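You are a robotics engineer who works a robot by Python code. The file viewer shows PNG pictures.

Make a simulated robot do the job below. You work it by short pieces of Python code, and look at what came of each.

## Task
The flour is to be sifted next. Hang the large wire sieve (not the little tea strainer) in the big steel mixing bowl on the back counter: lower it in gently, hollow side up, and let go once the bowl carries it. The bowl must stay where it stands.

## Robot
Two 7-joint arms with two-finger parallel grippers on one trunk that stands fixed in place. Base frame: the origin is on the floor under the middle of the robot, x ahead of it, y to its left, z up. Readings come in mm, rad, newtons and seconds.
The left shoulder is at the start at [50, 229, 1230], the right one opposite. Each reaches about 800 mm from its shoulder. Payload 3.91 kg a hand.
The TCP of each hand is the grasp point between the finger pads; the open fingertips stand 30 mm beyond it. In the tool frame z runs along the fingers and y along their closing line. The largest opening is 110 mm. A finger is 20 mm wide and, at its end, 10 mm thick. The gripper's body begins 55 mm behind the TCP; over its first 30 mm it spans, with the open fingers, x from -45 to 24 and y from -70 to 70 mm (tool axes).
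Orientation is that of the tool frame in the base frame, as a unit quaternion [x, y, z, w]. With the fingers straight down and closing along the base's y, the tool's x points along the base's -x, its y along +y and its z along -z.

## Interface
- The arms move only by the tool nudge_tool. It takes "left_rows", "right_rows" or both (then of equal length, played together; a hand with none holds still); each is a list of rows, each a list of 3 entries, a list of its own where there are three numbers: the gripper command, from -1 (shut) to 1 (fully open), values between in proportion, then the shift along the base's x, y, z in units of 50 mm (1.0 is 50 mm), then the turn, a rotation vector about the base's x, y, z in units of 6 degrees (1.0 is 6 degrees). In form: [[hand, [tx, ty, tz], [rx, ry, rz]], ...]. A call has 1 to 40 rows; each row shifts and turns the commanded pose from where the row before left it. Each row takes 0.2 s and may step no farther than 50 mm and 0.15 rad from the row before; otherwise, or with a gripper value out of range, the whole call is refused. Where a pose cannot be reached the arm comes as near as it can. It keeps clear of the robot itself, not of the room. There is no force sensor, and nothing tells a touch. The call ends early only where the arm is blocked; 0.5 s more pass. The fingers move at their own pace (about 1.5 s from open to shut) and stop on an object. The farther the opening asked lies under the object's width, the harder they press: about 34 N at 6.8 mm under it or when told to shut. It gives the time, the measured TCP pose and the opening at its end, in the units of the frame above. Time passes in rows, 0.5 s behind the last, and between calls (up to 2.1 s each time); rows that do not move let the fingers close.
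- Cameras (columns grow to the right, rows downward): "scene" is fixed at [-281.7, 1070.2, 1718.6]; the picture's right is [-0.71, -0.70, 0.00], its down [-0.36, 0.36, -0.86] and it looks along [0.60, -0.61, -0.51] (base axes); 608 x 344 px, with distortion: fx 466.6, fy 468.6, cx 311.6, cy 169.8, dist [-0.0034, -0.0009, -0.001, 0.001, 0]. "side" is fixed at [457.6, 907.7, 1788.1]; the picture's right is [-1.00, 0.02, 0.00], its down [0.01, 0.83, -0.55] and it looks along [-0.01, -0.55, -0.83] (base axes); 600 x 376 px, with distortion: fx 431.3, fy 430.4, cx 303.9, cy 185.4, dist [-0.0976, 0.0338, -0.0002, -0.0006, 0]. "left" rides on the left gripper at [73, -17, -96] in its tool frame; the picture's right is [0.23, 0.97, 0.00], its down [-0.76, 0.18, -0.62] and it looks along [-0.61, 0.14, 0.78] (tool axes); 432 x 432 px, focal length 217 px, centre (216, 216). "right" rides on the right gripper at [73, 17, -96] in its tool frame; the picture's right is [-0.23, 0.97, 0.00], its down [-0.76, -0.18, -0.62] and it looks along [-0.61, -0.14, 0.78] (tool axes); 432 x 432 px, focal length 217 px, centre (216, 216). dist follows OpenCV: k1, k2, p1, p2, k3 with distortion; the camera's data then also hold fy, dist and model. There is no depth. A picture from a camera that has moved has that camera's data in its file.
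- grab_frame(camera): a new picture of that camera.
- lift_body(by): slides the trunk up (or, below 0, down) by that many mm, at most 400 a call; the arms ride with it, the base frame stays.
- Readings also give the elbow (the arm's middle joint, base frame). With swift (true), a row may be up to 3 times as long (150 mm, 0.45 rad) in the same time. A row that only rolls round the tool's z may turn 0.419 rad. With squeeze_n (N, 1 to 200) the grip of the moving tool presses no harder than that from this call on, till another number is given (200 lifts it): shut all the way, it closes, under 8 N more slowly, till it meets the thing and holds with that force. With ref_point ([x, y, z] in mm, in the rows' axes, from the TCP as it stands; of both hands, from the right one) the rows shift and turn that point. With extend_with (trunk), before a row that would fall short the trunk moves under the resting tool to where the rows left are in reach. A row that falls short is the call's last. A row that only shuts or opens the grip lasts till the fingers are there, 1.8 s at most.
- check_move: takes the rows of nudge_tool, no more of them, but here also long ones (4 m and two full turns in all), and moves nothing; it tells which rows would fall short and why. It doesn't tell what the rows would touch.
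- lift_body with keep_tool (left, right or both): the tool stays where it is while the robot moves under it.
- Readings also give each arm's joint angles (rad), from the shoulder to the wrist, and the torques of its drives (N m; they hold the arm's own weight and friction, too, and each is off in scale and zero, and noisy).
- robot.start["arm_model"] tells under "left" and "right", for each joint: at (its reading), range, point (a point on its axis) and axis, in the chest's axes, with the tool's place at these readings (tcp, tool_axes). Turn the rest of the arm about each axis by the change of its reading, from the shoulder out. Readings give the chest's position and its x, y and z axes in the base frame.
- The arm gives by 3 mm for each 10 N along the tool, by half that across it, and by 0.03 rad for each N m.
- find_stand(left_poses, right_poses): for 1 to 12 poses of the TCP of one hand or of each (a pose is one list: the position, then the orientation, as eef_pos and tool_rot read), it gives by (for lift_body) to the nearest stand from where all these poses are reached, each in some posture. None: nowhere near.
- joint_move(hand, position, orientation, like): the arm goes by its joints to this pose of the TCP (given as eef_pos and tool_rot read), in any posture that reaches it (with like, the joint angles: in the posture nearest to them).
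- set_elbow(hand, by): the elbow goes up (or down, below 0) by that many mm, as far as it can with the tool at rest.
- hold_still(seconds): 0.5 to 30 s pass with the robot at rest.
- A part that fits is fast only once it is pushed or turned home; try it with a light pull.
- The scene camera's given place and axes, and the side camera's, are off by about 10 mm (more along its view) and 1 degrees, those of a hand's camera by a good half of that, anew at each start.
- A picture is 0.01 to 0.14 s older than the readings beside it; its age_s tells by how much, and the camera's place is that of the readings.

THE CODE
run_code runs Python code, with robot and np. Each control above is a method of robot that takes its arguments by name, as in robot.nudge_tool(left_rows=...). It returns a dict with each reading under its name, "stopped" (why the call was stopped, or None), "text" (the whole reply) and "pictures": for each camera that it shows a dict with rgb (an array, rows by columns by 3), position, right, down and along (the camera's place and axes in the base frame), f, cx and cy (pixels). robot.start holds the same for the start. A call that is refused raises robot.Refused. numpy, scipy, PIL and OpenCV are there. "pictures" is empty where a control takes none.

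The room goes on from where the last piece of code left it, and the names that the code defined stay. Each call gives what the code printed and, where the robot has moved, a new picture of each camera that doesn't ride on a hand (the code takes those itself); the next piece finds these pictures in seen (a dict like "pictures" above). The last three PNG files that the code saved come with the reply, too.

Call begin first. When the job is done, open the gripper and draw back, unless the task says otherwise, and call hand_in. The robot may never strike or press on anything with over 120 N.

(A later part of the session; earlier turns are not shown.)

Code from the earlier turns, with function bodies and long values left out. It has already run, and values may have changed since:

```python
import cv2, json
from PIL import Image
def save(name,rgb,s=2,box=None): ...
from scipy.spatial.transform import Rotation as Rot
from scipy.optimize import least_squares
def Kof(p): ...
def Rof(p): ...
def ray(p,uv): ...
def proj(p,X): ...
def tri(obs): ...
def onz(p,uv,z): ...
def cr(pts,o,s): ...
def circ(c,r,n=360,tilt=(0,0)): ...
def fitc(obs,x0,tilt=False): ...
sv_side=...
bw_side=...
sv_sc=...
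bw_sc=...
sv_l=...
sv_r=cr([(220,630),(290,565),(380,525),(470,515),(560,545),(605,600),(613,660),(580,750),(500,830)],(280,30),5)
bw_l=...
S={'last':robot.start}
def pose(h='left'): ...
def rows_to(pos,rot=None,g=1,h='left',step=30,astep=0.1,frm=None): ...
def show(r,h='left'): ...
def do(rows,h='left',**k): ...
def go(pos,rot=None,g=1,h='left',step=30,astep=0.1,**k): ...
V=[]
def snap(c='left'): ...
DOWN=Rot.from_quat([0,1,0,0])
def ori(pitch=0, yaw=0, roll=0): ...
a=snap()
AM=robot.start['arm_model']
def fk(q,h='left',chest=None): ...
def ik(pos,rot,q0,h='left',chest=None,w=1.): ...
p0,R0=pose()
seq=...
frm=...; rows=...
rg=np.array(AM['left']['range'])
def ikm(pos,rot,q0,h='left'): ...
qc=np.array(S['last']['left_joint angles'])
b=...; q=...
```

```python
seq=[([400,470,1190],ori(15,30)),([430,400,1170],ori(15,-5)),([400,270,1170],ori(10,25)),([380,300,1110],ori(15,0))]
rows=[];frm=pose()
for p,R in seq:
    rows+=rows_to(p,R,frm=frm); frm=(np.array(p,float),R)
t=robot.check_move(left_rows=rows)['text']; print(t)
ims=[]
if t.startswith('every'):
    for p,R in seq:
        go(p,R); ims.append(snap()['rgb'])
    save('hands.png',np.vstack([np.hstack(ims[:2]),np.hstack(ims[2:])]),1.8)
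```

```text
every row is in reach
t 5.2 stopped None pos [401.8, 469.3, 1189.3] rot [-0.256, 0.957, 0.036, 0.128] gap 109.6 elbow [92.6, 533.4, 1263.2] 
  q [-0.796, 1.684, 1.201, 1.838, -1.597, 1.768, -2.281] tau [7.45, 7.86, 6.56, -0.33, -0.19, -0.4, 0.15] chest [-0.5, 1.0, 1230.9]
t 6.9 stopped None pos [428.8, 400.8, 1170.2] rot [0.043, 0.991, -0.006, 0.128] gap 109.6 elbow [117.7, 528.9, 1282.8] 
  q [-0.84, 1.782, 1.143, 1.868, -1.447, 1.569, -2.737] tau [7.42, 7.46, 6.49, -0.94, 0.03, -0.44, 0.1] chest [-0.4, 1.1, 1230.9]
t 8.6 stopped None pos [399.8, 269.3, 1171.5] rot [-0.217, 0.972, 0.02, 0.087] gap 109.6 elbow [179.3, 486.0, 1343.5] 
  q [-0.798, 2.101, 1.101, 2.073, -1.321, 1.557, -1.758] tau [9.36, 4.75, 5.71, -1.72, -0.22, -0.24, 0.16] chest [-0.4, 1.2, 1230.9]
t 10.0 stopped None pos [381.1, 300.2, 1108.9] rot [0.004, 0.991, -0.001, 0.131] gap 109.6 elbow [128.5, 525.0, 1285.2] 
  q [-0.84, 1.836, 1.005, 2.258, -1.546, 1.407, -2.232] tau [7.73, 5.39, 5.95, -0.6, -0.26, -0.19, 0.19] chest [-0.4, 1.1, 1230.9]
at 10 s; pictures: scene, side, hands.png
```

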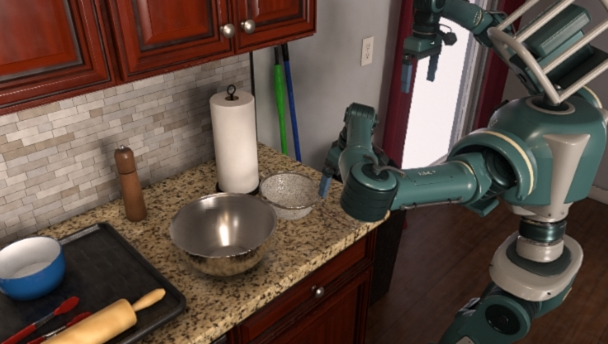

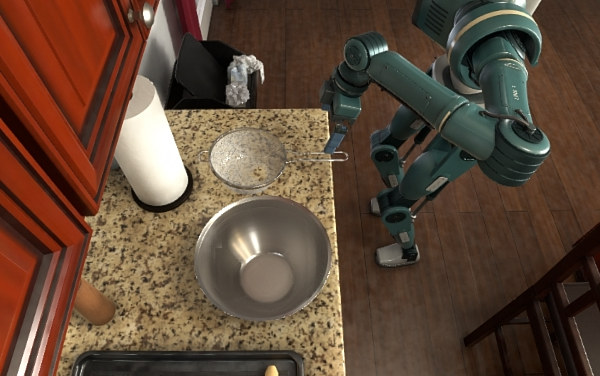

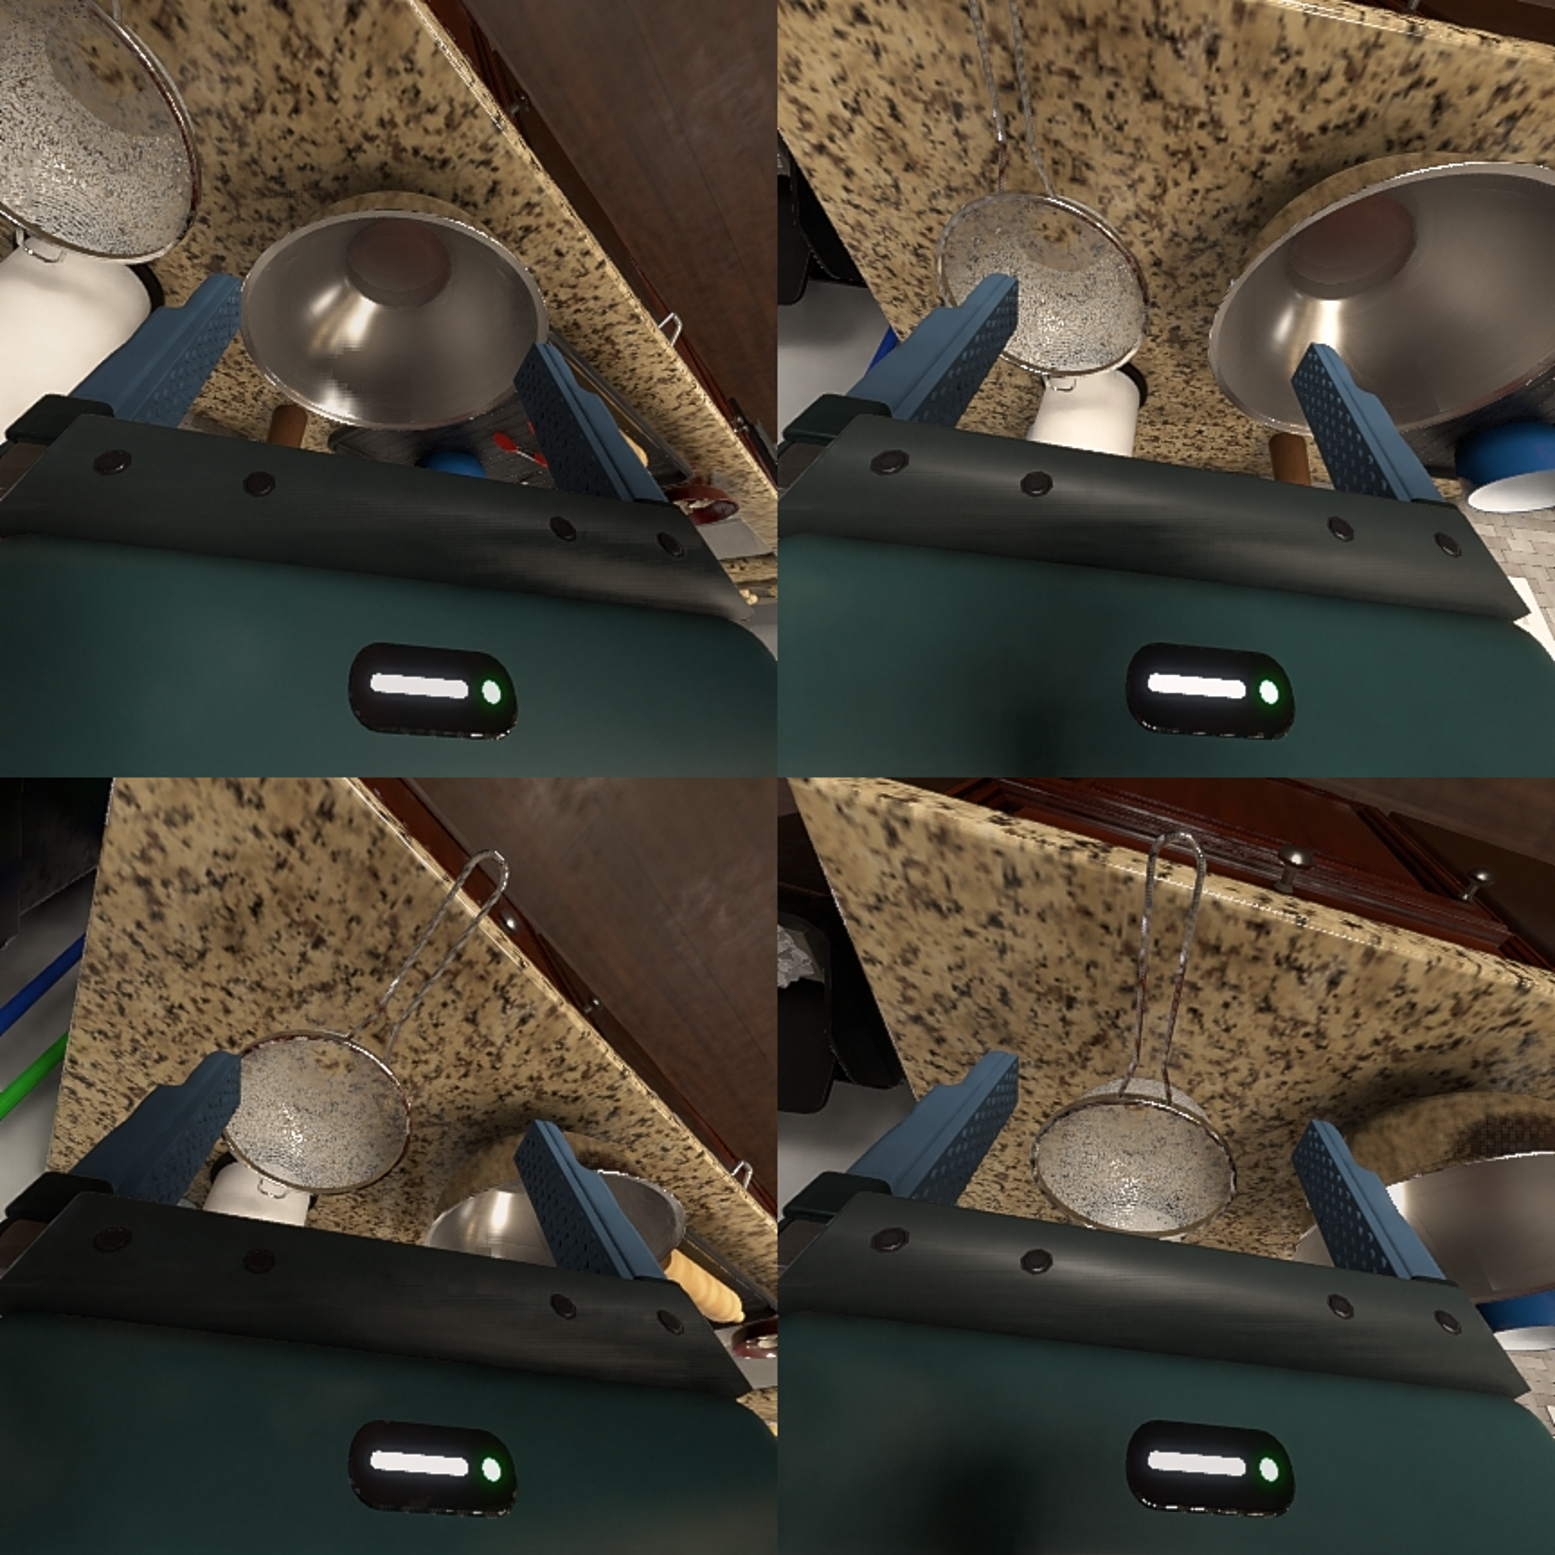

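```python
CAL={c:np.zeros(6) for c in ['scene','side','left','right']}
def cor(p,cal=None):
    c=(cal or CAL)[p['cam']]; R=Rof(p); q=dict(p)
    q['position']=np.array(p['position'],float)+R.T@c[:3]
    R2=Rot.from_rotvec(c[3:]/1000).as_matrix()@R
    q['right'],q['down'],q['along']=R2; return q
X0,X1,Y0,Y1=370,900,80,780
def ortho(p,z,res=1.):
    xs=np.arange(X0,X1,res); ys=np.arange(Y0,Y1,res)
    G=np.stack(np.meshgrid(xs,ys,indexing='ij'),-1).reshape(-1,2)
    G=np.c_[G,np.full(len(G),z)]
    Xc=(G-p['position'])@Rof(p).T; x=Xc[:,0]/Xc[:,2]; y=Xc[:,1]/Xc[:,2]
    k=np.array(p.get('dist',np.zeros(5))); r2=x*x+y*y; s=1+k[0]*r2+k[1]*r2*r2
    xd=x*s+2*k[2]*x*y+k[3]*(r2+2*x*x); yd=y*s+k[2]*(r2+2*y*y)+2*k[3]*x*y
    u=(xd*p['f']+p['cx']).reshape(len(xs),-1).astype('f4'); v=(yd*p.get('fy',p['f'])+p['cy']).reshape(len(xs),-1).astype('f4')
    return cv2.remap(p['rgb'],u,v,cv2.INTER_CUBIC)
def gray(im): 
    g=cv2.cvtColor(im,cv2.COLOR_RGB2GRAY).astype('f4'); return cv2.GaussianBlur(g,(0,0),1.5)-cv2.GaussianBlur(g,(0,0),8)
def matches(views,z,srch=28,hw=22,thr=0.7):
    C=[cor(p) for p in views]; O=[ortho(p,z) for p in C]; G=[gray(o) for o in O]
    ok=[(o[...,0].astype(int)-o[...,2]>18)&(o[...,1].astype(int)-o[...,2]>8) for o in O]
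    M=[]
    for i in range(len(views)):
        for j in range(i+1,len(views)):
            for a in range(hw+2,G[i].shape[0]-hw-2,30):
                for b in range(hw+2,G[i].shape[1]-hw-2,30):
                    if ok[i][a-hw:a+hw+1,b-hw:b+hw+1].mean()<.85 or ok[j][a-hw:a+hw+1,b-hw:b+hw+1].mean()<.7: continue
                    T=G[i][a-hw:a+hw+1,b-hw:b+hw+1]
                    if T.std()<4: continue
                    a0=max(0,a-hw-srch);b0=max(0,b-hw-srch)
                    W=G[j][a0:a+hw+srch+1,b0:b+hw+srch+1]
                    r=cv2.matchTemplate(W,T,cv2.TM_CCOEFF_NORMED); k=np.unravel_index(r.argmax(),r.shape)
                    if r[k]<thr or min(k)==0 or k[0]==r.shape[0]-1 or k[1]==r.shape[1]-1: continue
                    sp=lambda m,c,n:(m-n)/(2*(m-2*c+n))
                    da=sp(r[k[0]-1,k[1]],r[k],r[k[0]+1,k[1]]); db=sp(r[k[0],k[1]-1],r[k],r[k[0],k[1]+1])
                    M.append((i,j,proj(C[i],[X0+a,Y0+b,z])[0],proj(C[j],[X0+a0+k[0]+hw+da,Y0+b0+k[1]+hw+db,z])[0]))
    return M,O
def und(p,uv): 
    x=cv2.undistortPoints(np.array(uv,float).reshape(-1,1,2),Kof(p),np.array(p.get('dist',np.zeros(5)),float))[:,0]; return np.c_[x,np.ones(len(x))]
def solve(views,M,z0):
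    I=np.array([m[0] for m in M]);J=np.array([m[1] for m in M])
    A=np.array([und(views[m[0]],m[2])[0] for m in M]);B=np.array([und(views[m[1]],m[3])[0] for m in M])
    names=list(CAL); n=len(views)
    def f(x):
        cal={c:x[6*k:6*k+6] for k,c in enumerate(names)}; z=x[24]; e=x[25:].reshape(n,6)
        C=[cor(p,{p['cam']:cal[p['cam']]+e[k]}) for k,p in enumerate(views)]
        Rs=np.array([[c['right'],c['down'],c['along']] for c in C]); Ps=np.array([c['position'] for c in C])
        def hit(I,A):
            d=np.einsum('nij,ni->nj',Rs[I],A); o=Ps[I]; return (o+d*((z-o[:,2])/d[:,2])[:,None])[:,:2]
        sig=np.r_[[8]*3,[12]*3,[8]*3,[12]*3,[4]*3,[7]*3,[4]*3,[7]*3]
        return np.r_[(hit(I,A)-hit(J,B)).ravel()/1.5, x[:24]/sig,(e/np.array([.4,.4,.4,1.5,1.5,1.5])).ravel()]
    s=least_squares(f,np.r_[np.concatenate([CAL[c] for c in names]),z0,np.zeros(6*n)],loss='soft_l1',max_nfev=40)
    for k,c in enumerate(names): CAL[c]=s.x[6*k:6*k+6]
    print('z',s.x[24].round(1),'n',len(M),'med res',np.median(np.abs(s.fun[:2*len(M)]))*1.5,{c:v.round(1).tolist() for c,v in CAL.items()})
    print(s.x[25:].reshape(n,6).round(1))
    return s.x[24]
ZC=905
M,O=matches(V,ZC); ZC=solve(V,M,ZC)
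M,O=matches(V,ZC,srch=10); ZC=solve(V,M,ZC)
print(np.bincount([m[0] for m in M]+[m[1] for m in M]))
Image.fromarray(np.vstack([np.hstack([O[0],O[1]]),np.hstack([O[4],O[9]])])).save('o.png')
```

```text
z 918.2 n 2795 med res 0.11587356313148689 {'scene': [-13.5, -11.8, 5.9, 0.2, -6.9, 10.1], 'side': [0.2, 2.3, 6.2, -1.3, -11.5, 2.4], 'left': [-0.2, 4.7, -6.5, -8.8, 0.7, 6.1], 'right': [1.7, 3.1, 0.1, -0.6, -0.1, 3.1]}
[[-0.  -0.   0.   0.  -0.1  0.1]
 [ 0.   0.   0.  -0.  -0.1  0. ]
 [ 0.1  0.3  2.4 -0.2  0.9 -0.9]
 [ 0.   0.   0.  -0.  -0.   0.1]
 [ 0.5 -0.4 -0.1 -1.4  0.1  1.4]
 [-0.8 -0.1  0.1  0.2  0.6 -0.1]
 [-0.3  0.2 -0.3  0.2 -0.5 -0.4]
 [-0.4 -0.7 -0.3  2.4 -1.3  0.5]
 [ 0.2  0.3 -0.3 -0.1 -0.7 -0.2]
 [ 0.7  0.   0.4 -0.6  0.9  0.1]]
z 915.3 n 2905 med res 0.10169322832732065 {'scene': [-13.0, -10.5, -0.9, 0.1, -6.5, 9.4], 'side': [-0.7, 2.7, 1.4, -0.2, -11.9, 2.2], 'left': [-0.2, 3.5, -6.5, -7.8, 0.8, 5.9], 'right': [-0.1, 2.5, -0.6, 0.5, 0.5, 2.6]}
[[-0.  -0.  -0.   0.  -0.1  0.1]
 [-0.   0.   0.  -0.  -0.1  0. ]
 [-0.1 -0.   1.6 -0.   0.7 -0.9]
 [-0.   0.  -0.   0.   0.   0.1]
 [ 0.8 -0.1 -0.1 -1.1  0.2  1.6]
 [-0.3  0.2  0.1  0.9  0.1 -0.2]
 [-0.   0.6 -0.3  0.  -0.8 -0.5]
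 [-0.3 -0.5 -0.2  2.3 -1.7  0.3]
 [-0.   0.2 -0.4 -0.5 -0.   0.1]
 [ 0.5 -0.3  0.5 -1.2  1.1  0.1]]
[591 593 577 611 665 529 341 647 674 582]
at 10 s; pictures: o.png
```

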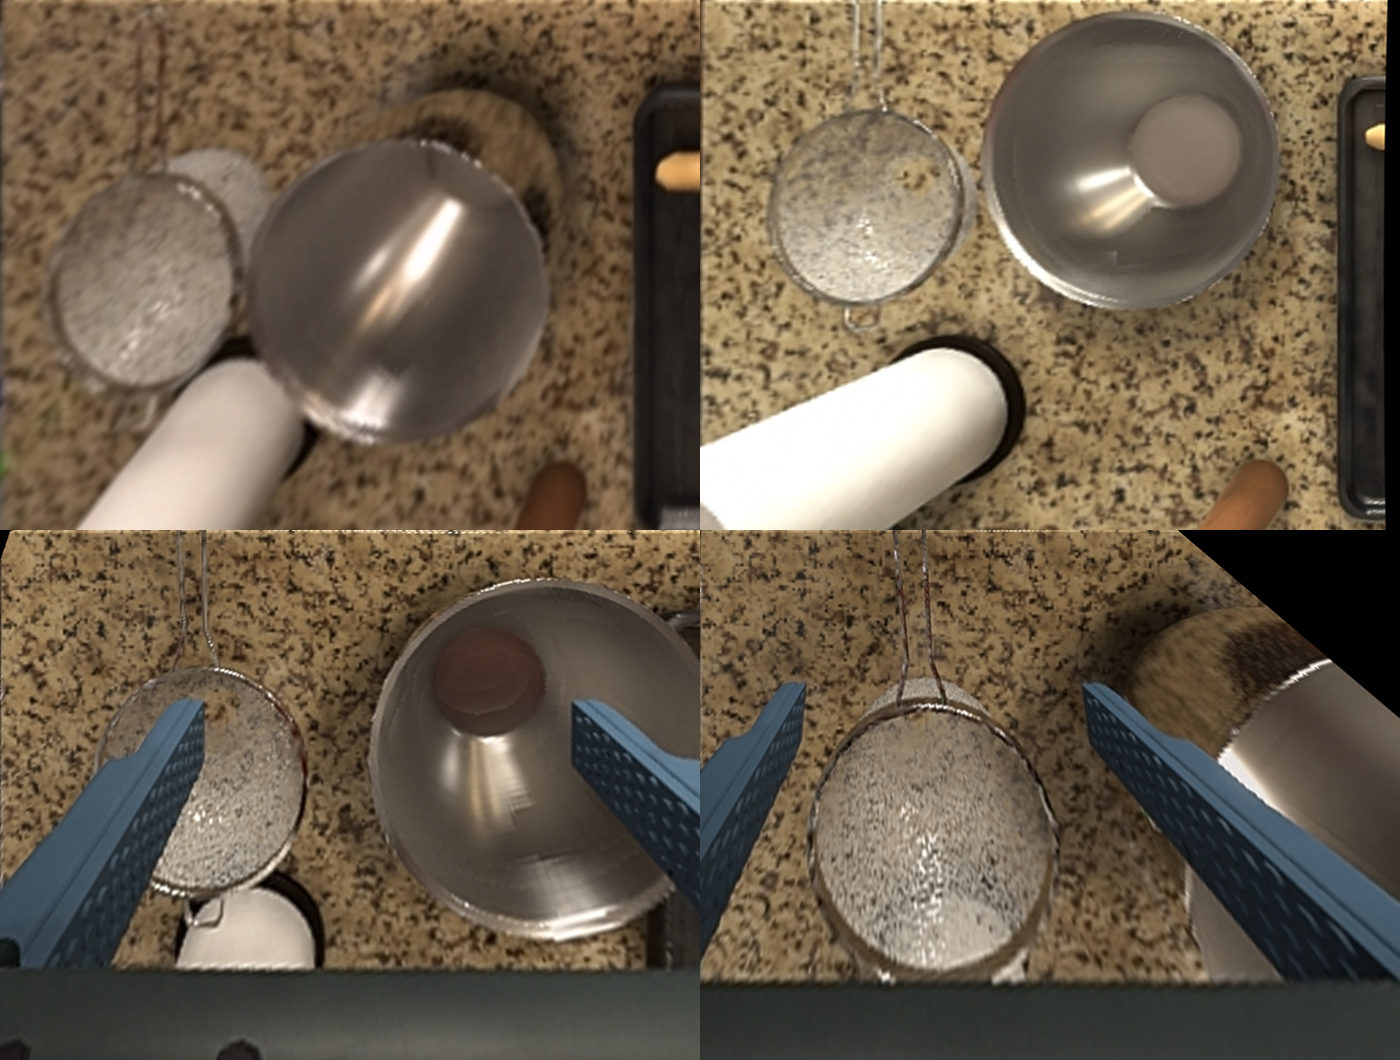

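```python
def solve(views,M,z0):
    I=np.array([m[0] for m in M]);J=np.array([m[1] for m in M])
    A=np.array([und(views[m[0]],m[2])[0] for m in M]);B=np.array([und(views[m[1]],m[3])[0] for m in M])
    F=np.array([v['f'] for v in views])
    names=list(CAL); n=len(views)
    def f(x):
        cal={c:x[6*k:6*k+6] for k,c in enumerate(names)}; z=x[24]; e=x[25:].reshape(n,6)
        C=[cor(p,{p['cam']:cal[p['cam']]+e[k]}) for k,p in enumerate(views)]
        Rs=np.array([[c['right'],c['down'],c['along']] for c in C]); Ps=np.array([c['position'] for c in C])
        def tr(I,A,J,B):
            d=np.einsum('nij,ni->nj',Rs[I],A); o=Ps[I]; X=o+d*((z-o[:,2])/d[:,2])[:,None]
            Y=np.einsum('nij,nj->ni',Rs[J],X-Ps[J]); return ((Y[:,:2]/Y[:,2:]-B[:,:2])*F[J][:,None]).ravel()
        sig=np.r_[[8]*3,[12]*3,[8]*3,[12]*3,[4]*3,[7]*3,[4]*3,[7]*3]
        return np.r_[tr(I,A,J,B)/.7,tr(J,B,I,A)/.7, x[:24]/sig,(e/np.array([.4,.4,.4,1.5,1.5,1.5])).ravel()]
    s=least_squares(f,np.r_[np.concatenate([CAL[c] for c in names]),z0,np.zeros(6*n)],loss='soft_l1',max_nfev=60)
    for k,c in enumerate(names): CAL[c]=s.x[6*k:6*k+6]
    print('z',s.x[24].round(1),'n',len(M),'med res',np.median(np.abs(s.fun[:2*len(M)]))*.7,{c:v.round(1).tolist() for c,v in CAL.items()})
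    print(s.x[25:].reshape(n,6).round(1))
    return s.x[24]
ZC=solve(V,M,ZC)
def overlay(p,curves,s=3,box=None,dots=False):
    box=box or (0,0,p['rgb'].shape[1],p['rgb'].shape[0])
    im=np.array(Image.fromarray(p['rgb']).crop(box).resize((int((box[2]-box[0])*s),int((box[3]-box[1])*s)),Image.BICUBIC))
    cols=[(0,255,0),(255,0,255),(0,255,255),(255,255,0),(255,0,0)]
    for k,cv in enumerate(curves):
        uv=(proj(p,cv)-np.array(box[:2])+.5)*s-.5
        if dots:
            for u in uv: 
                if np.abs(u).max()<1e4: cv2.circle(im,tuple(np.round(u).astype(int).tolist()),1,cols[k%5],-1)
        else: cv2.polylines(im,[np.round(uv).astype(np.int32)],False,cols[k%5],1)
    return im
p=V[9]; R=Rot.from_quat(p['q'])
def fing(sg): return R.apply([[10,sg*54.8,-30],[10,sg*54.8,30],[-10,sg*54.8,30],[-10,sg*54.8,-30],[-10,sg*54.8,30],[-10,sg*64.8,30],[10,sg*64.8,30],[10,sg*54.8,30]])+p['tcp']
Image.fromarray(np.vstack([overlay(p,[fing(1),fing(-1)],4,(60,130,380,290)),overlay(cor(p),[fing(1),fing(-1)],4,(60,130,380,290))])).save('o.png')
```

```text
z 914.3 n 2905 med res 0.05302649365276717 {'scene': [-12.4, -9.9, -4.1, 0.1, -6.5, 9.3], 'side': [-0.1, 3.2, -0.3, -0.4, -11.9, 2.0], 'left': [-0.0, 2.8, -7.1, -7.8, 1.0, 5.7], 'right': [-1.1, 2.3, -1.6, 0.2, 0.8, 2.9]}
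[[-0.  -0.  -0.   0.  -0.1  0.1]
 [-0.   0.  -0.  -0.  -0.1  0. ]
 [-0.2 -0.1  1.3 -0.3  0.8 -0.8]
 [-0.   0.  -0.   0.   0.   0.1]
 [ 1.1 -0.1 -0.1 -1.   0.5  1.8]
 [-0.1  0.4  0.1  0.8  0.  -0.2]
 [-0.1  0.7 -0.3  0.5 -1.6 -1.2]
 [-0.4 -0.6 -0.2  2.3 -1.6  0.5]
 [-0.   0.2 -0.5 -0.8 -0.   0.1]
 [ 0.4 -0.5  0.5 -1.3  1.4  0.3]]
at 10 s; pictures: o.png
```

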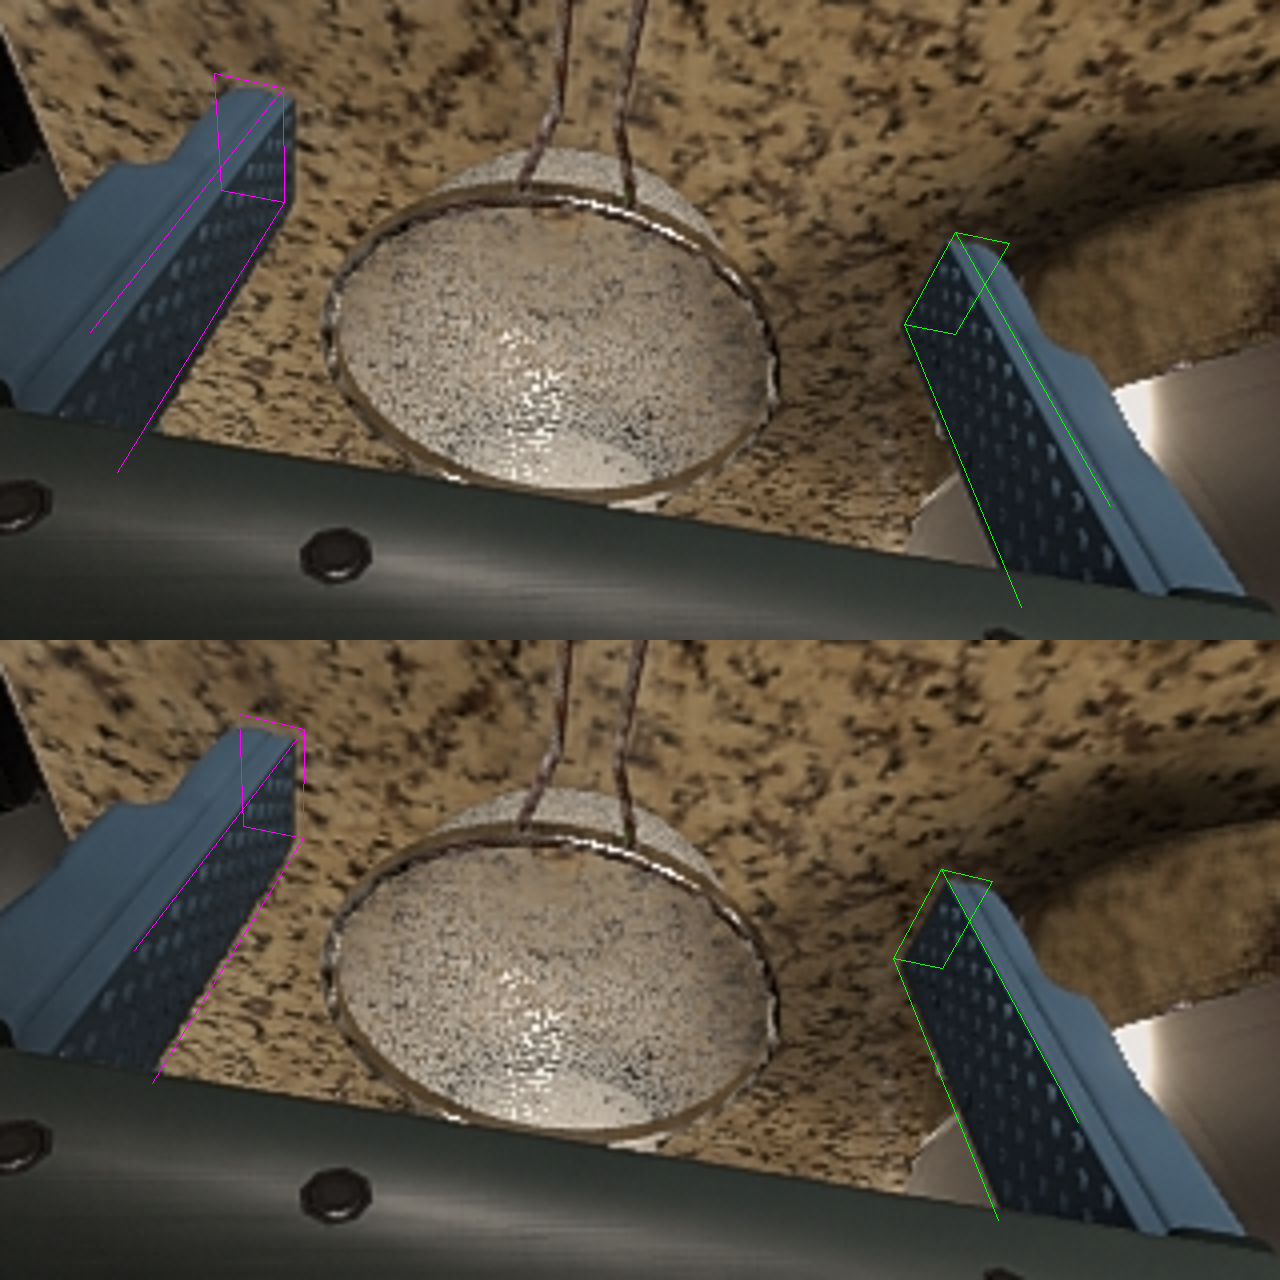

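```python
FP=np.array([[10,-54.8,30],[-10,-54.8,30],[10,54.8,30],[-10,54.8,30]]); FU=np.array([[133.2,154.4],[133.2,181],[297.6,189.4],[285.4,211.1]])
def solve(views,M,z0):
    I=np.array([m[0] for m in M]);J=np.array([m[1] for m in M])
    A=np.array([und(views[m[0]],m[2])[0] for m in M]);B=np.array([und(views[m[1]],m[3])[0] for m in M])
    F=np.array([v['f'] for v in views]); names=list(CAL); n=len(views)
    FW=Rot.from_quat(V[9]['q']).apply(FP)+V[9]['tcp']
    def f(x):
        cal={c:x[6*k:6*k+6] for k,c in enumerate(names)}; z=x[24]; e=x[25:].reshape(n,6)
        C=[cor(p,{p['cam']:cal[p['cam']]+e[k]}) for k,p in enumerate(views)]
        Rs=np.array([[c['right'],c['down'],c['along']] for c in C]); Ps=np.array([c['position'] for c in C])
        def tr(I,A,J,B):
            d=np.einsum('nij,ni->nj',Rs[I],A); o=Ps[I]; X=o+d*((z-o[:,2])/d[:,2])[:,None]
            Y=np.einsum('nij,nj->ni',Rs[J],X-Ps[J]); return ((Y[:,:2]/Y[:,2:]-B[:,:2])*F[J][:,None]).ravel()
        sig=np.r_[[8]*3,[12]*3,[8]*3,[12]*3,[4]*3,[7]*3,[4]*3,[7]*3]
        return np.r_[tr(I,A,J,B)/.7,tr(J,B,I,A)/.7, x[:24]/sig,(e/np.array([.4,.4,.4,1.5,1.5,1.5])).ravel(),(proj(cor(V[9],cal),FW)-FU).ravel()/.6]
    s=least_squares(f,np.r_[np.concatenate([CAL[c] for c in names]),z0,np.zeros(6*n)],loss='soft_l1',max_nfev=60)
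    for k,c in enumerate(names): CAL[c]=s.x[6*k:6*k+6]
    print('z',s.x[24].round(1),'n',len(M),'med res',np.median(np.abs(s.fun[:2*len(M)]))*.7,{c:v.round(1).tolist() for c,v in CAL.items()},s.fun[-8:].round(1))
    return s.x[24]
ZC=solve(V,M,ZC)
C=[cor(p) for p in V]
obs=[(C[1],sv_side),(C[0],sv_sc),(C[2],sv_l),(C[3],sv_r)]
sv,e=fitc(obs,(560,300,985,85),True); print('sieve',sv,e)
bw,e=fitc([(C[1],bw_side),(C[0],bw_sc),(C[2],bw_l)],(530,560,1020,130)); print('bowl',bw,e)
cv=[circ(sv[:3],sv[3],90,sv[4:]),circ(bw[:3],bw[3],120)]
Image.fromarray(np.vstack([np.hstack([overlay(C[4],cv,2.3,(50,0,400,290),True),overlay(C[6],cv,2.3,(0,0,350,290),True)]),np.hstack([overlay(C[7],cv,2.3,(82,0,432,290),True),overlay(C[8],cv,2.3,(82,0,432,290),True)])])).save('o.png')
print('handle end',tri([(C[1],(347.4,156.2)),(C[2],(195.6,131.0)),(C[3],(363,44.3)),(C[4],(123,25)),(C[8],(497/1.8,(855-777.5)/1.8)),(C[9],((1179-777.5)/1.8,(835-777.5)/1.8))]))
```

```text
z 910.5 n 2905 med res 0.05239989717308096 {'scene': [-13.0, -6.8, -0.8, 0.1, -6.2, 9.3], 'side': [-0.9, 5.4, 3.3, -0.2, -11.8, 2.1], 'left': [-0.2, 0.7, -3.4, -7.5, 0.9, 5.8], 'right': [-0.4, 0.5, 2.3, 0.3, 0.8, 3.0]} [ 0.7 -1.7  0.6  0.4 -1.1 -0.2 -1.2  1.2]
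sieve [ 5.66518e+02  3.03698e+02  9.88563e+02  8.81160e+01  2.20000e-02
 -1.16000e-01] 1.36
bowl [ 520.278  568.992 1035.339  128.935] 1.87
handle end (array([333.6, 286.7, 965.2]), [[-0.4, -0.6], [0.4, 0.4], [-1.2, 0.4], [0.5, -0.5], [0.5, 0.5], [1.1, -1.3]])
at 10 s; pictures: o.png
```

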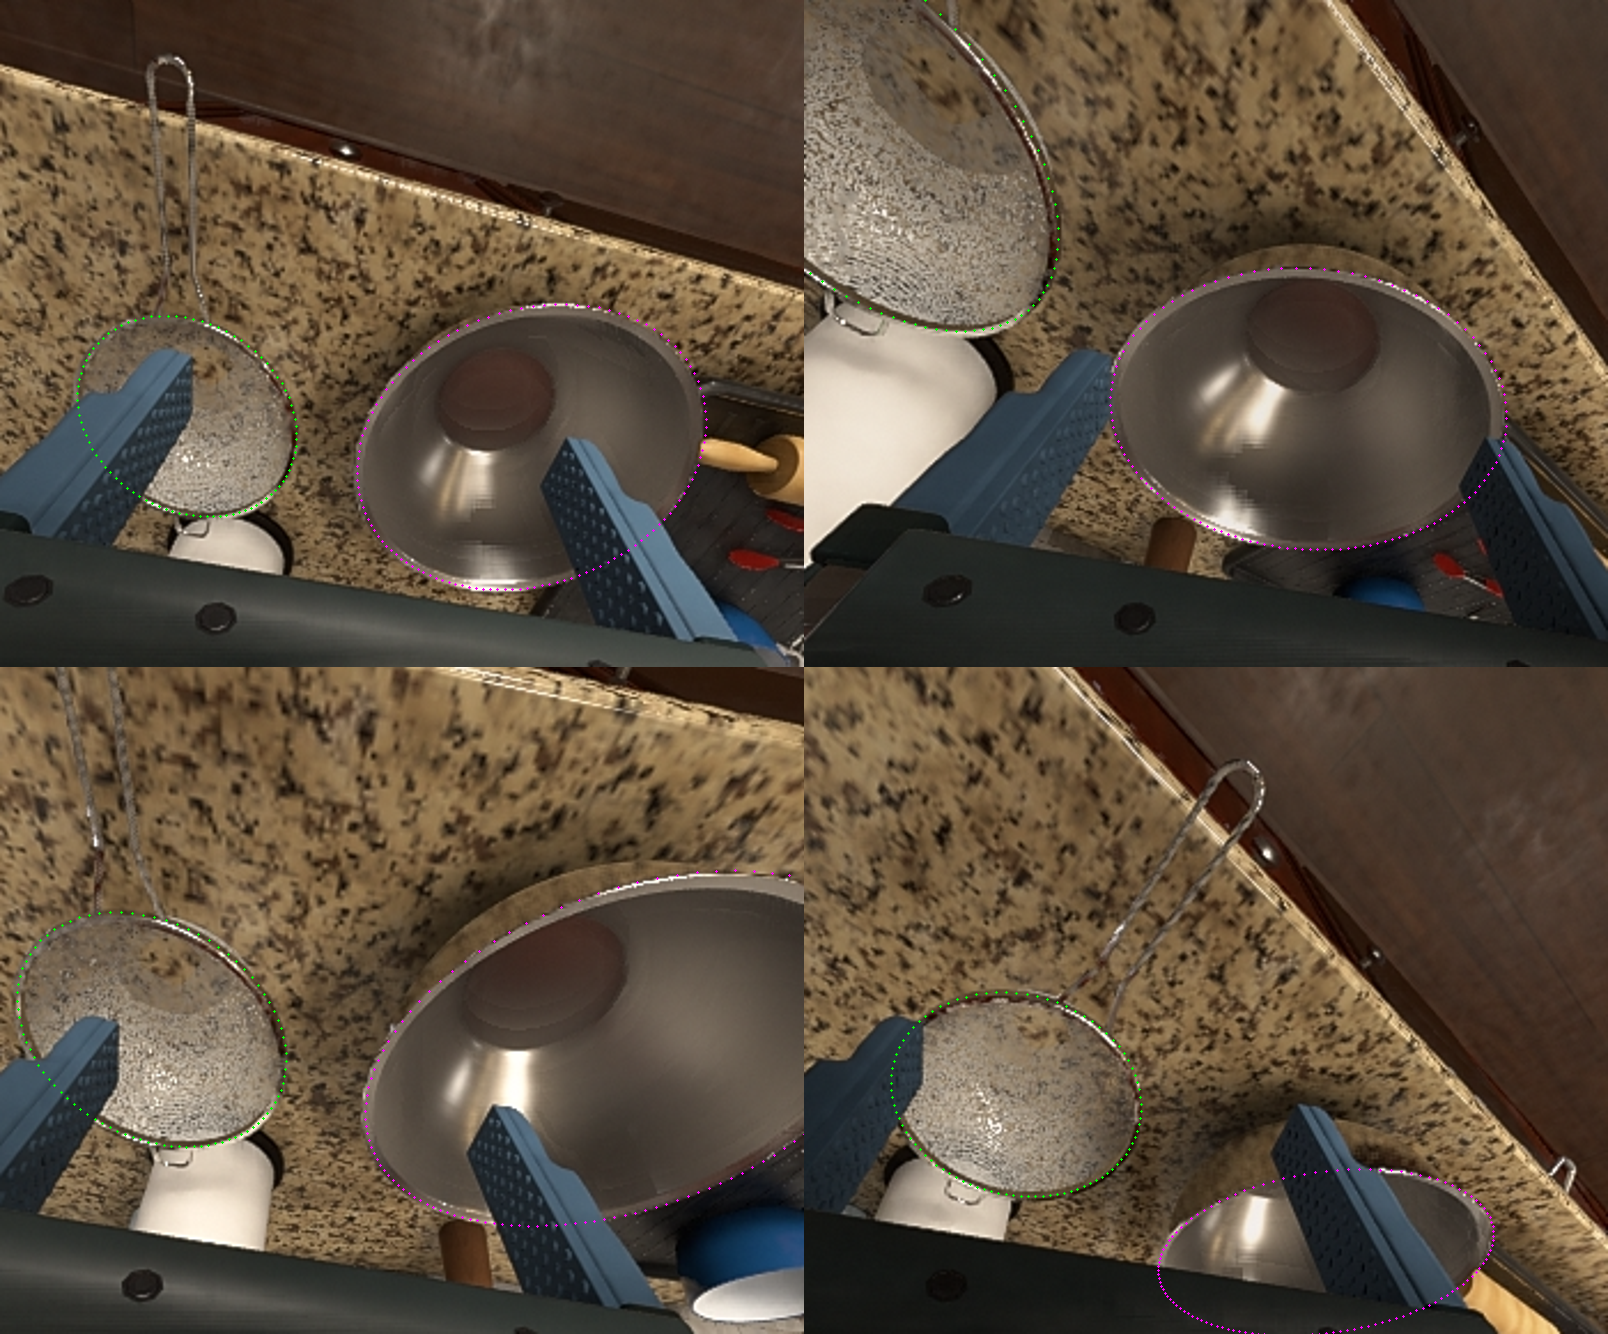

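```python
u=np.array([566.5-333.6,303.7-286.7,0]); print('yaw',np.degrees(np.arctan2(u[1],u[0])))
ear=np.array([666,311,1000.])
tiles=[];EB={}
for k in [1,0,4,6,7,8]:
    c=proj(C[k],ear)[0]; b=(int(c[0])-24,int(c[1])-24,int(c[0])+24,int(c[1])+24); EB[k]=b
    tiles.append(overlay(C[k],[],10,b)); print(k,b)
Image.fromarray(np.vstack([np.hstack(tiles[:3]),np.hstack(tiles[3:])])).save('o.png')
Image.fromarray(np.hstack([overlay(C[9],[],6,(180,20,270,190)),overlay(C[4],[],6,(90,0,180,170)),overlay(C[8],[],6,(180,20,300,190))])).save('o2.png')
```

```text
yaw 4.174769891912437
1 (179, 132, 227, 180)
0 (241, 149, 289, 197)
4 (110, 204, 158, 252)
6 (-2, 113, 46, 161)
7 (133, 188, 181, 236)
8 (127, 204, 175, 252)
at 10 s; pictures: o.png, o2.png
```

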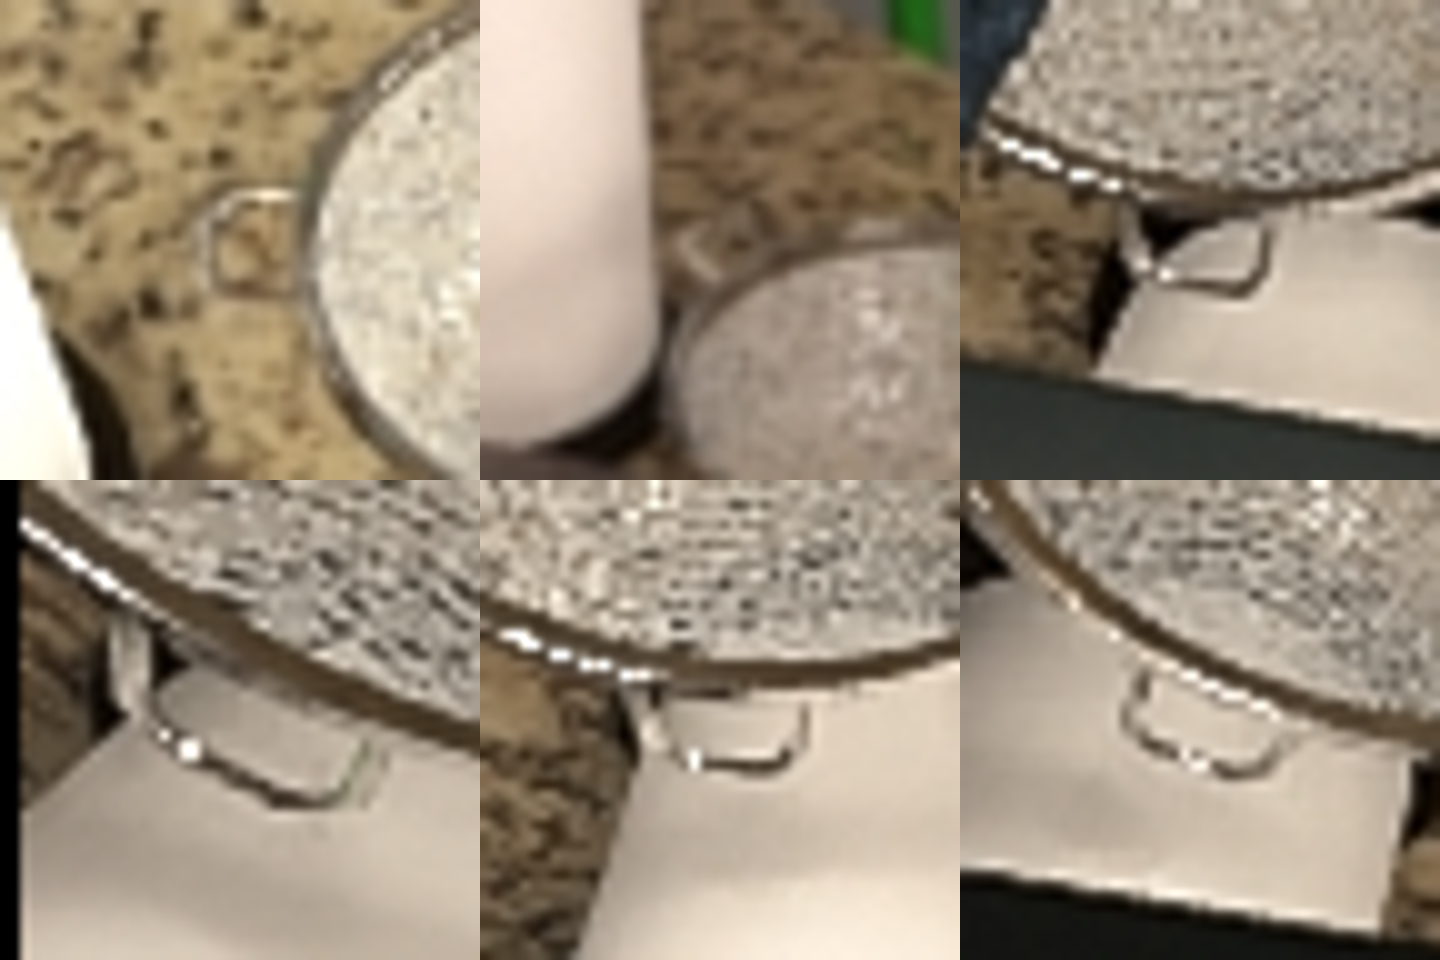

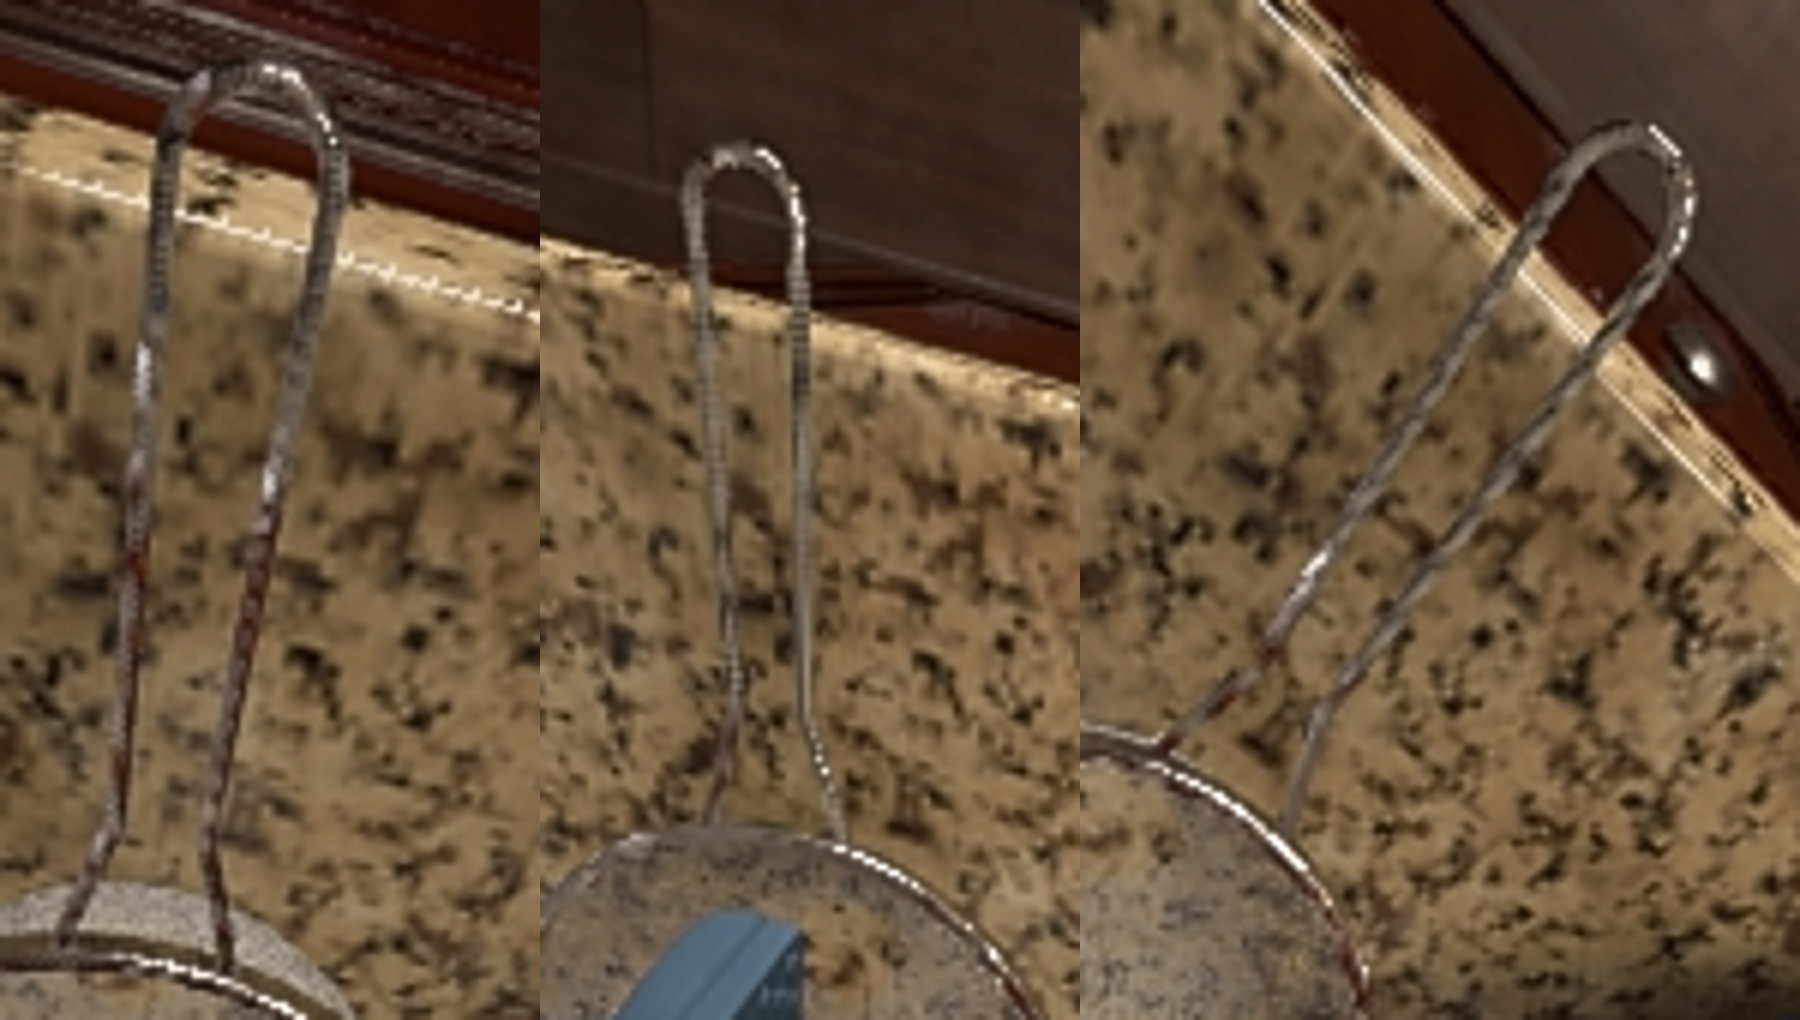

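```python
def e(k,x,y): return (C[k],cr([(x%480,y%480)],EB[k][:2],10)[0])
tip,res=tri([e(1,208,248),e(4,1198,281),e(6,245,777),e(7,725,767),e(8,1188,760)]); print('ear tip',tip,res)
def h9(x,y): return (C[9],cr([(x,y)],(180,20),6)[0])
def h4(x,y): return (C[4],cr([(x-540,y)],(90,0),6)[0])
def h8(x,y): return (C[8],cr([(x-1080,y)],(180,20),6)[0])
end,res=tri([h9(262,74),h4(738,153),h8(1648,133)]);print('end',end,res)
k1,res=tri([h9(114,830),h4(735,708),h8(1273,645)]);print('kinkR',k1,res)
k2,res=tri([h9(208,850),h4(806,718),h8(1325,708)]);print('kinkL',k2,res)
r1,res=tri([h9(64,943),h4(710,824),h8(1160,752)]);print('rootR',r1,res)
r2,res=tri([h9(226,965),h4(843,845),h8(1288,830)]);print('rootL',r2,res)
ux=tip-end; ux/=np.linalg.norm(ux); print('axis',ux,'yaw',np.degrees(np.arctan2(ux[1],ux[0])),'pitch',np.degrees(np.arcsin(ux[2])))
uy=np.cross([0,0,1],ux);uy/=np.linalg.norm(uy);uz=np.cross(ux,uy); RS=np.c_[ux,uy,uz]
for n,X in [('tip',tip),('end',end),('k1',k1),('k2',k2),('r1',r1),('r2',r2),('c',sv[:3])]: print(n,((X-end)@RS).round(1))
def onplane(ob,o=end,n=uz):
    a,d=ray(*ob); return a+d*((o-a)@n)/(d@n)
for ob in [h9(168,150),h9(157,270),h9(139,480),h9(128,660),h9(334,160),h9(318,280),h9(270,490),h9(240,670),h4(693,200),h4(706,370),h4(720,550),h4(797,220),h4(801,400),h4(802,570),h8(1555,180),h8(1440,380),h8(1330,555),h8(1680,230),h8(1560,400),h8(1430,570)]:
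    print(((onplane(ob)-end)@RS).round(1),end=' ')
```

```text
ear tip [ 675.3  311.2 1001.6] [[0.2, -0.3], [0.6, 0.4], [-0.7, -0.3], [0.5, -0.1], [-0.2, -0.4]]
end [334.6 285.1 962.8] [[-1.2, -1.1], [0.2, 0.1], [0.3, 1.0]]
kinkR [446.5 285.8 980.5] [[0.5, -1.8], [-0.5, -1.6], [-1.4, 3.0]]
kinkL [447.5 304.  980. ] [[-0.1, -1.3], [-0.4, 0.2], [0.2, 1.1]]
rootR [479.8 279.6 981.9] [[-0.1, -0.1], [0.3, -0.7], [-0.6, 0.8]]
rootL [477.8 315.1 980.6] [[0.5, 0.1], [0.1, -0.7], [-0.8, 0.4]]
axis [0.99071202 0.07589546 0.11282544] yaw 4.380700756172123 pitch 6.478215395441387
tip [343.9   0.    0. ]
end [0. 0. 0.]
k1 [112.9  -7.8   5. ]
k2 [115.2  10.2   4.2]
r1 [145.6 -16.6   2.7]
r2 [146.2  19.    1.3]
c [234.1   0.8  -0.7]
[ 10.5 -10.5   0. ] [ 24.5 -10.4   0. ] [ 53.4 -10.1   0. ] [83.5 -9.   0. ] [ 8.  12.5 -0. ] [22.1 13.1  0. ] [51.4 11.1 -0. ] [81.9 11.1  0. ] [  9.7 -10.9  -0. ] [ 41.4 -10.6  -0. ] [ 79.  -10.2   0. ] [ 9.7 12.  -0. ] [43.9 11.4 -0. ] [80.4 10.  -0. ] [ 13.6 -10.1   0. ] [49.5 -8.1 -0. ] [87.8 -7.6  0. ] [ 6.4 13.8 -0. ] [39.1 13.8 -0. ] [78.5 11.9 -0. ]
at 10 s; pictures: none, as the robot has not moved
```

```python
G=end+RS@np.array([45,0.8,1.5]); RG=ori(27,4.4); print(G)
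pre=G-RG.apply([0,0,55])
pre=G+np.array([-5,0,55])
rows=rows_to(pre,RG,g=0.1,step=20)
t=robot.check_move(left_rows=rows+rows_to(G,RG,frm=(pre,RG))+rows_to(G+[0,0,170],RG,frm=(G,RG)))['text'];print(t)
do(rows+[[0.1,[0,0,0],[0,0,0]]]*2)
a=cor(snap())
def model():
    h=[[146,-17,2],[114,-9,4],[10,-11.3,0],[3,-8,0],[0,0,0],[3,8,0],[10,11.3,0],[114,9,4],[146,17,2]]
    h=np.array(h,float)+[0,.8,0]
    ear=np.array([[320,-15,0],[338,-15,0],[344,-9,0],[344,9,0],[338,15,0],[320,15,0]],float)
    rim=circ([234,0.8,-.7],88,60); rim=np.vstack([rim,rim[:1]])
    return [h,ear,rim]
W=[m@RS.T+end for m in model()]
Image.fromarray(np.hstack([overlay(a,[],2.5,(60,20,380,300)),overlay(a,W+[np.array([G+[0,0,-2],G+[0,0,2]])],2.5,(60,20,380,300))])).save('o.png')
```

```text
[378.95219047 289.30003164 969.36756688]
every row is in reach
t 11.5 stopped None pos [372.9, 289.0, 1025.4] rot [-0.041, 0.972, 0.008, 0.233] gap 60.6 elbow [133.0, 523.5, 1279.9] 
  q [-0.869, 1.836, 0.644, 2.442, -2.119, 1.124, -1.819] tau [6.36, 5.9, 5.71, 0.87, -0.37, -0.16, 0.18] chest [-0.5, 0.1, 1231.9]
at 12 s; pictures: scene, side, o.png
```

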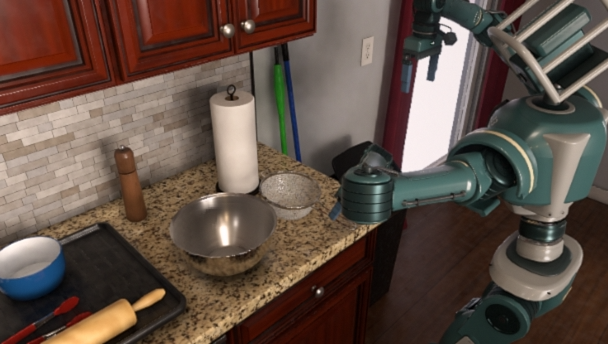

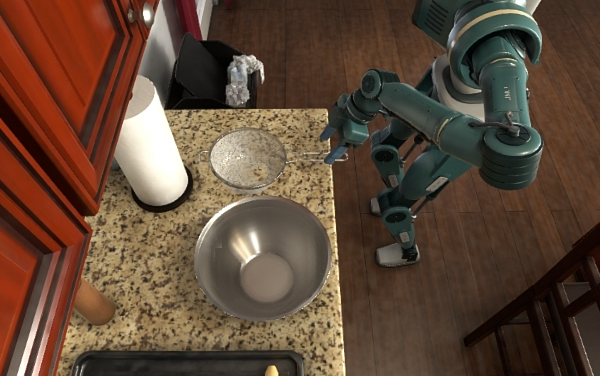

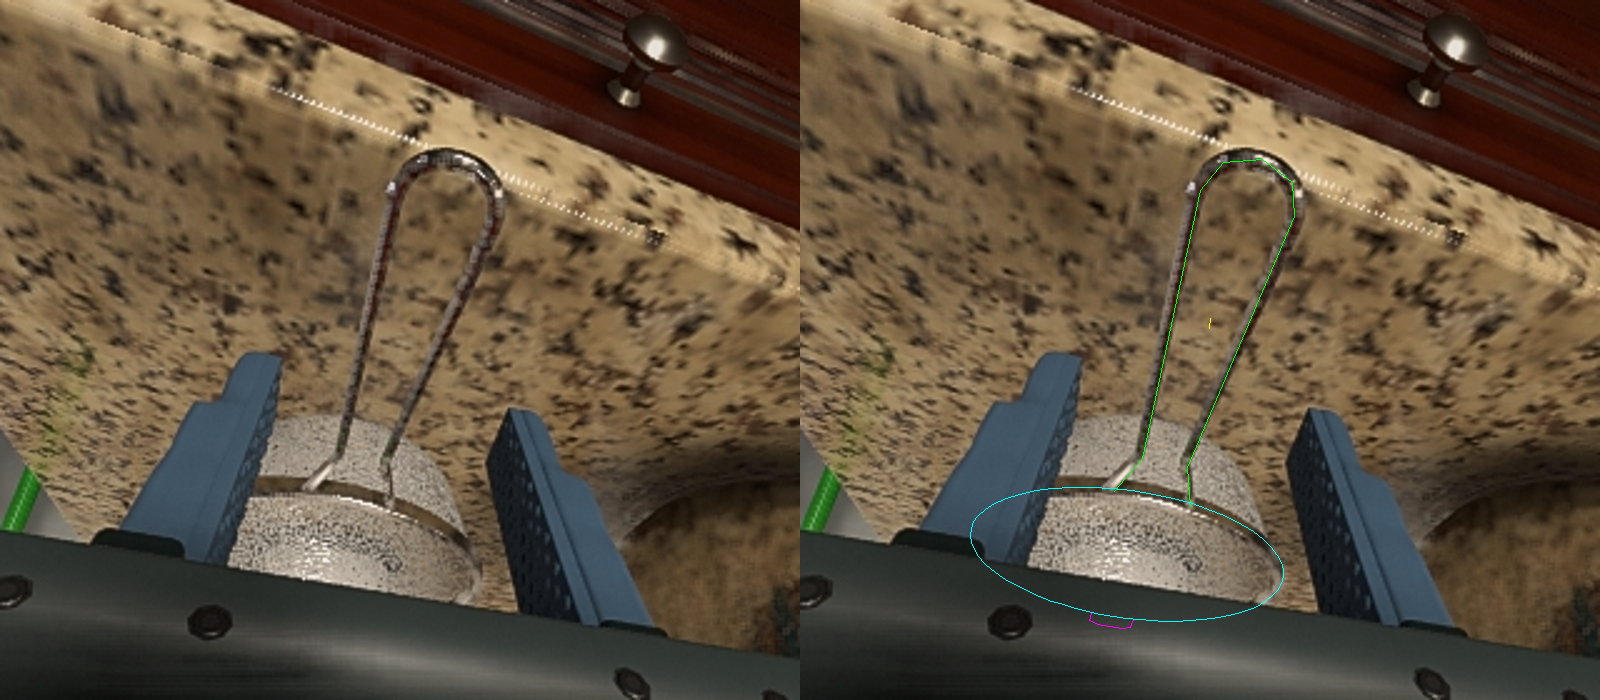

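```python
Z=lambda g,n=1:[[g,[0,0,0],[0,0,0]] for _ in range(n)]
G2=G+[0,-0.7,0]
do(rows_to(G2,RG,g=0.1,step=10)+Z(0.1,1))
a=cor(snap())
print('err',pose()[0]-G2,np.degrees((pose()[1]*RG.inv()).as_rotvec()))
do(Z(-0.35,1)+Z(-1,1)+Z(-1,3))
b=cor(snap())
Image.fromarray(np.hstack([overlay(a,W,2.5,(60,20,380,300)),overlay(b,W,2.5,(60,20,380,300))])).save('o.png')
```

```text
t 13.2 stopped None pos [378.6, 289.9, 968.4] rot [-0.036, 0.972, 0.007, 0.232] gap 60.6 elbow [166.5, 509.0, 1297.4] 
  q [-0.942, 1.995, 0.463, 2.37, -2.337, 0.935, -1.611] tau [7.12, 4.0, 4.92, 1.33, -0.39, -0.09, 0.19] chest [0.8, 0.2, 1230.5]
err [-0.35219047  1.29996836 -0.96756688] [-0.18872579  0.14401965 -0.20038206]
t 15.0 stopped None pos [378.3, 289.8, 968.2] rot [-0.036, 0.972, 0.007, 0.232] gap 25.5 elbow [166.5, 509.0, 1297.4] 
  q [-0.942, 1.993, 0.463, 2.372, -2.337, 0.935, -1.611] tau [7.63, 4.48, 5.2, 1.13, -0.32, -0.16, 0.14] chest [0.8, 0.2, 1230.5]
at 15 s; pictures: scene, side, o.png
```

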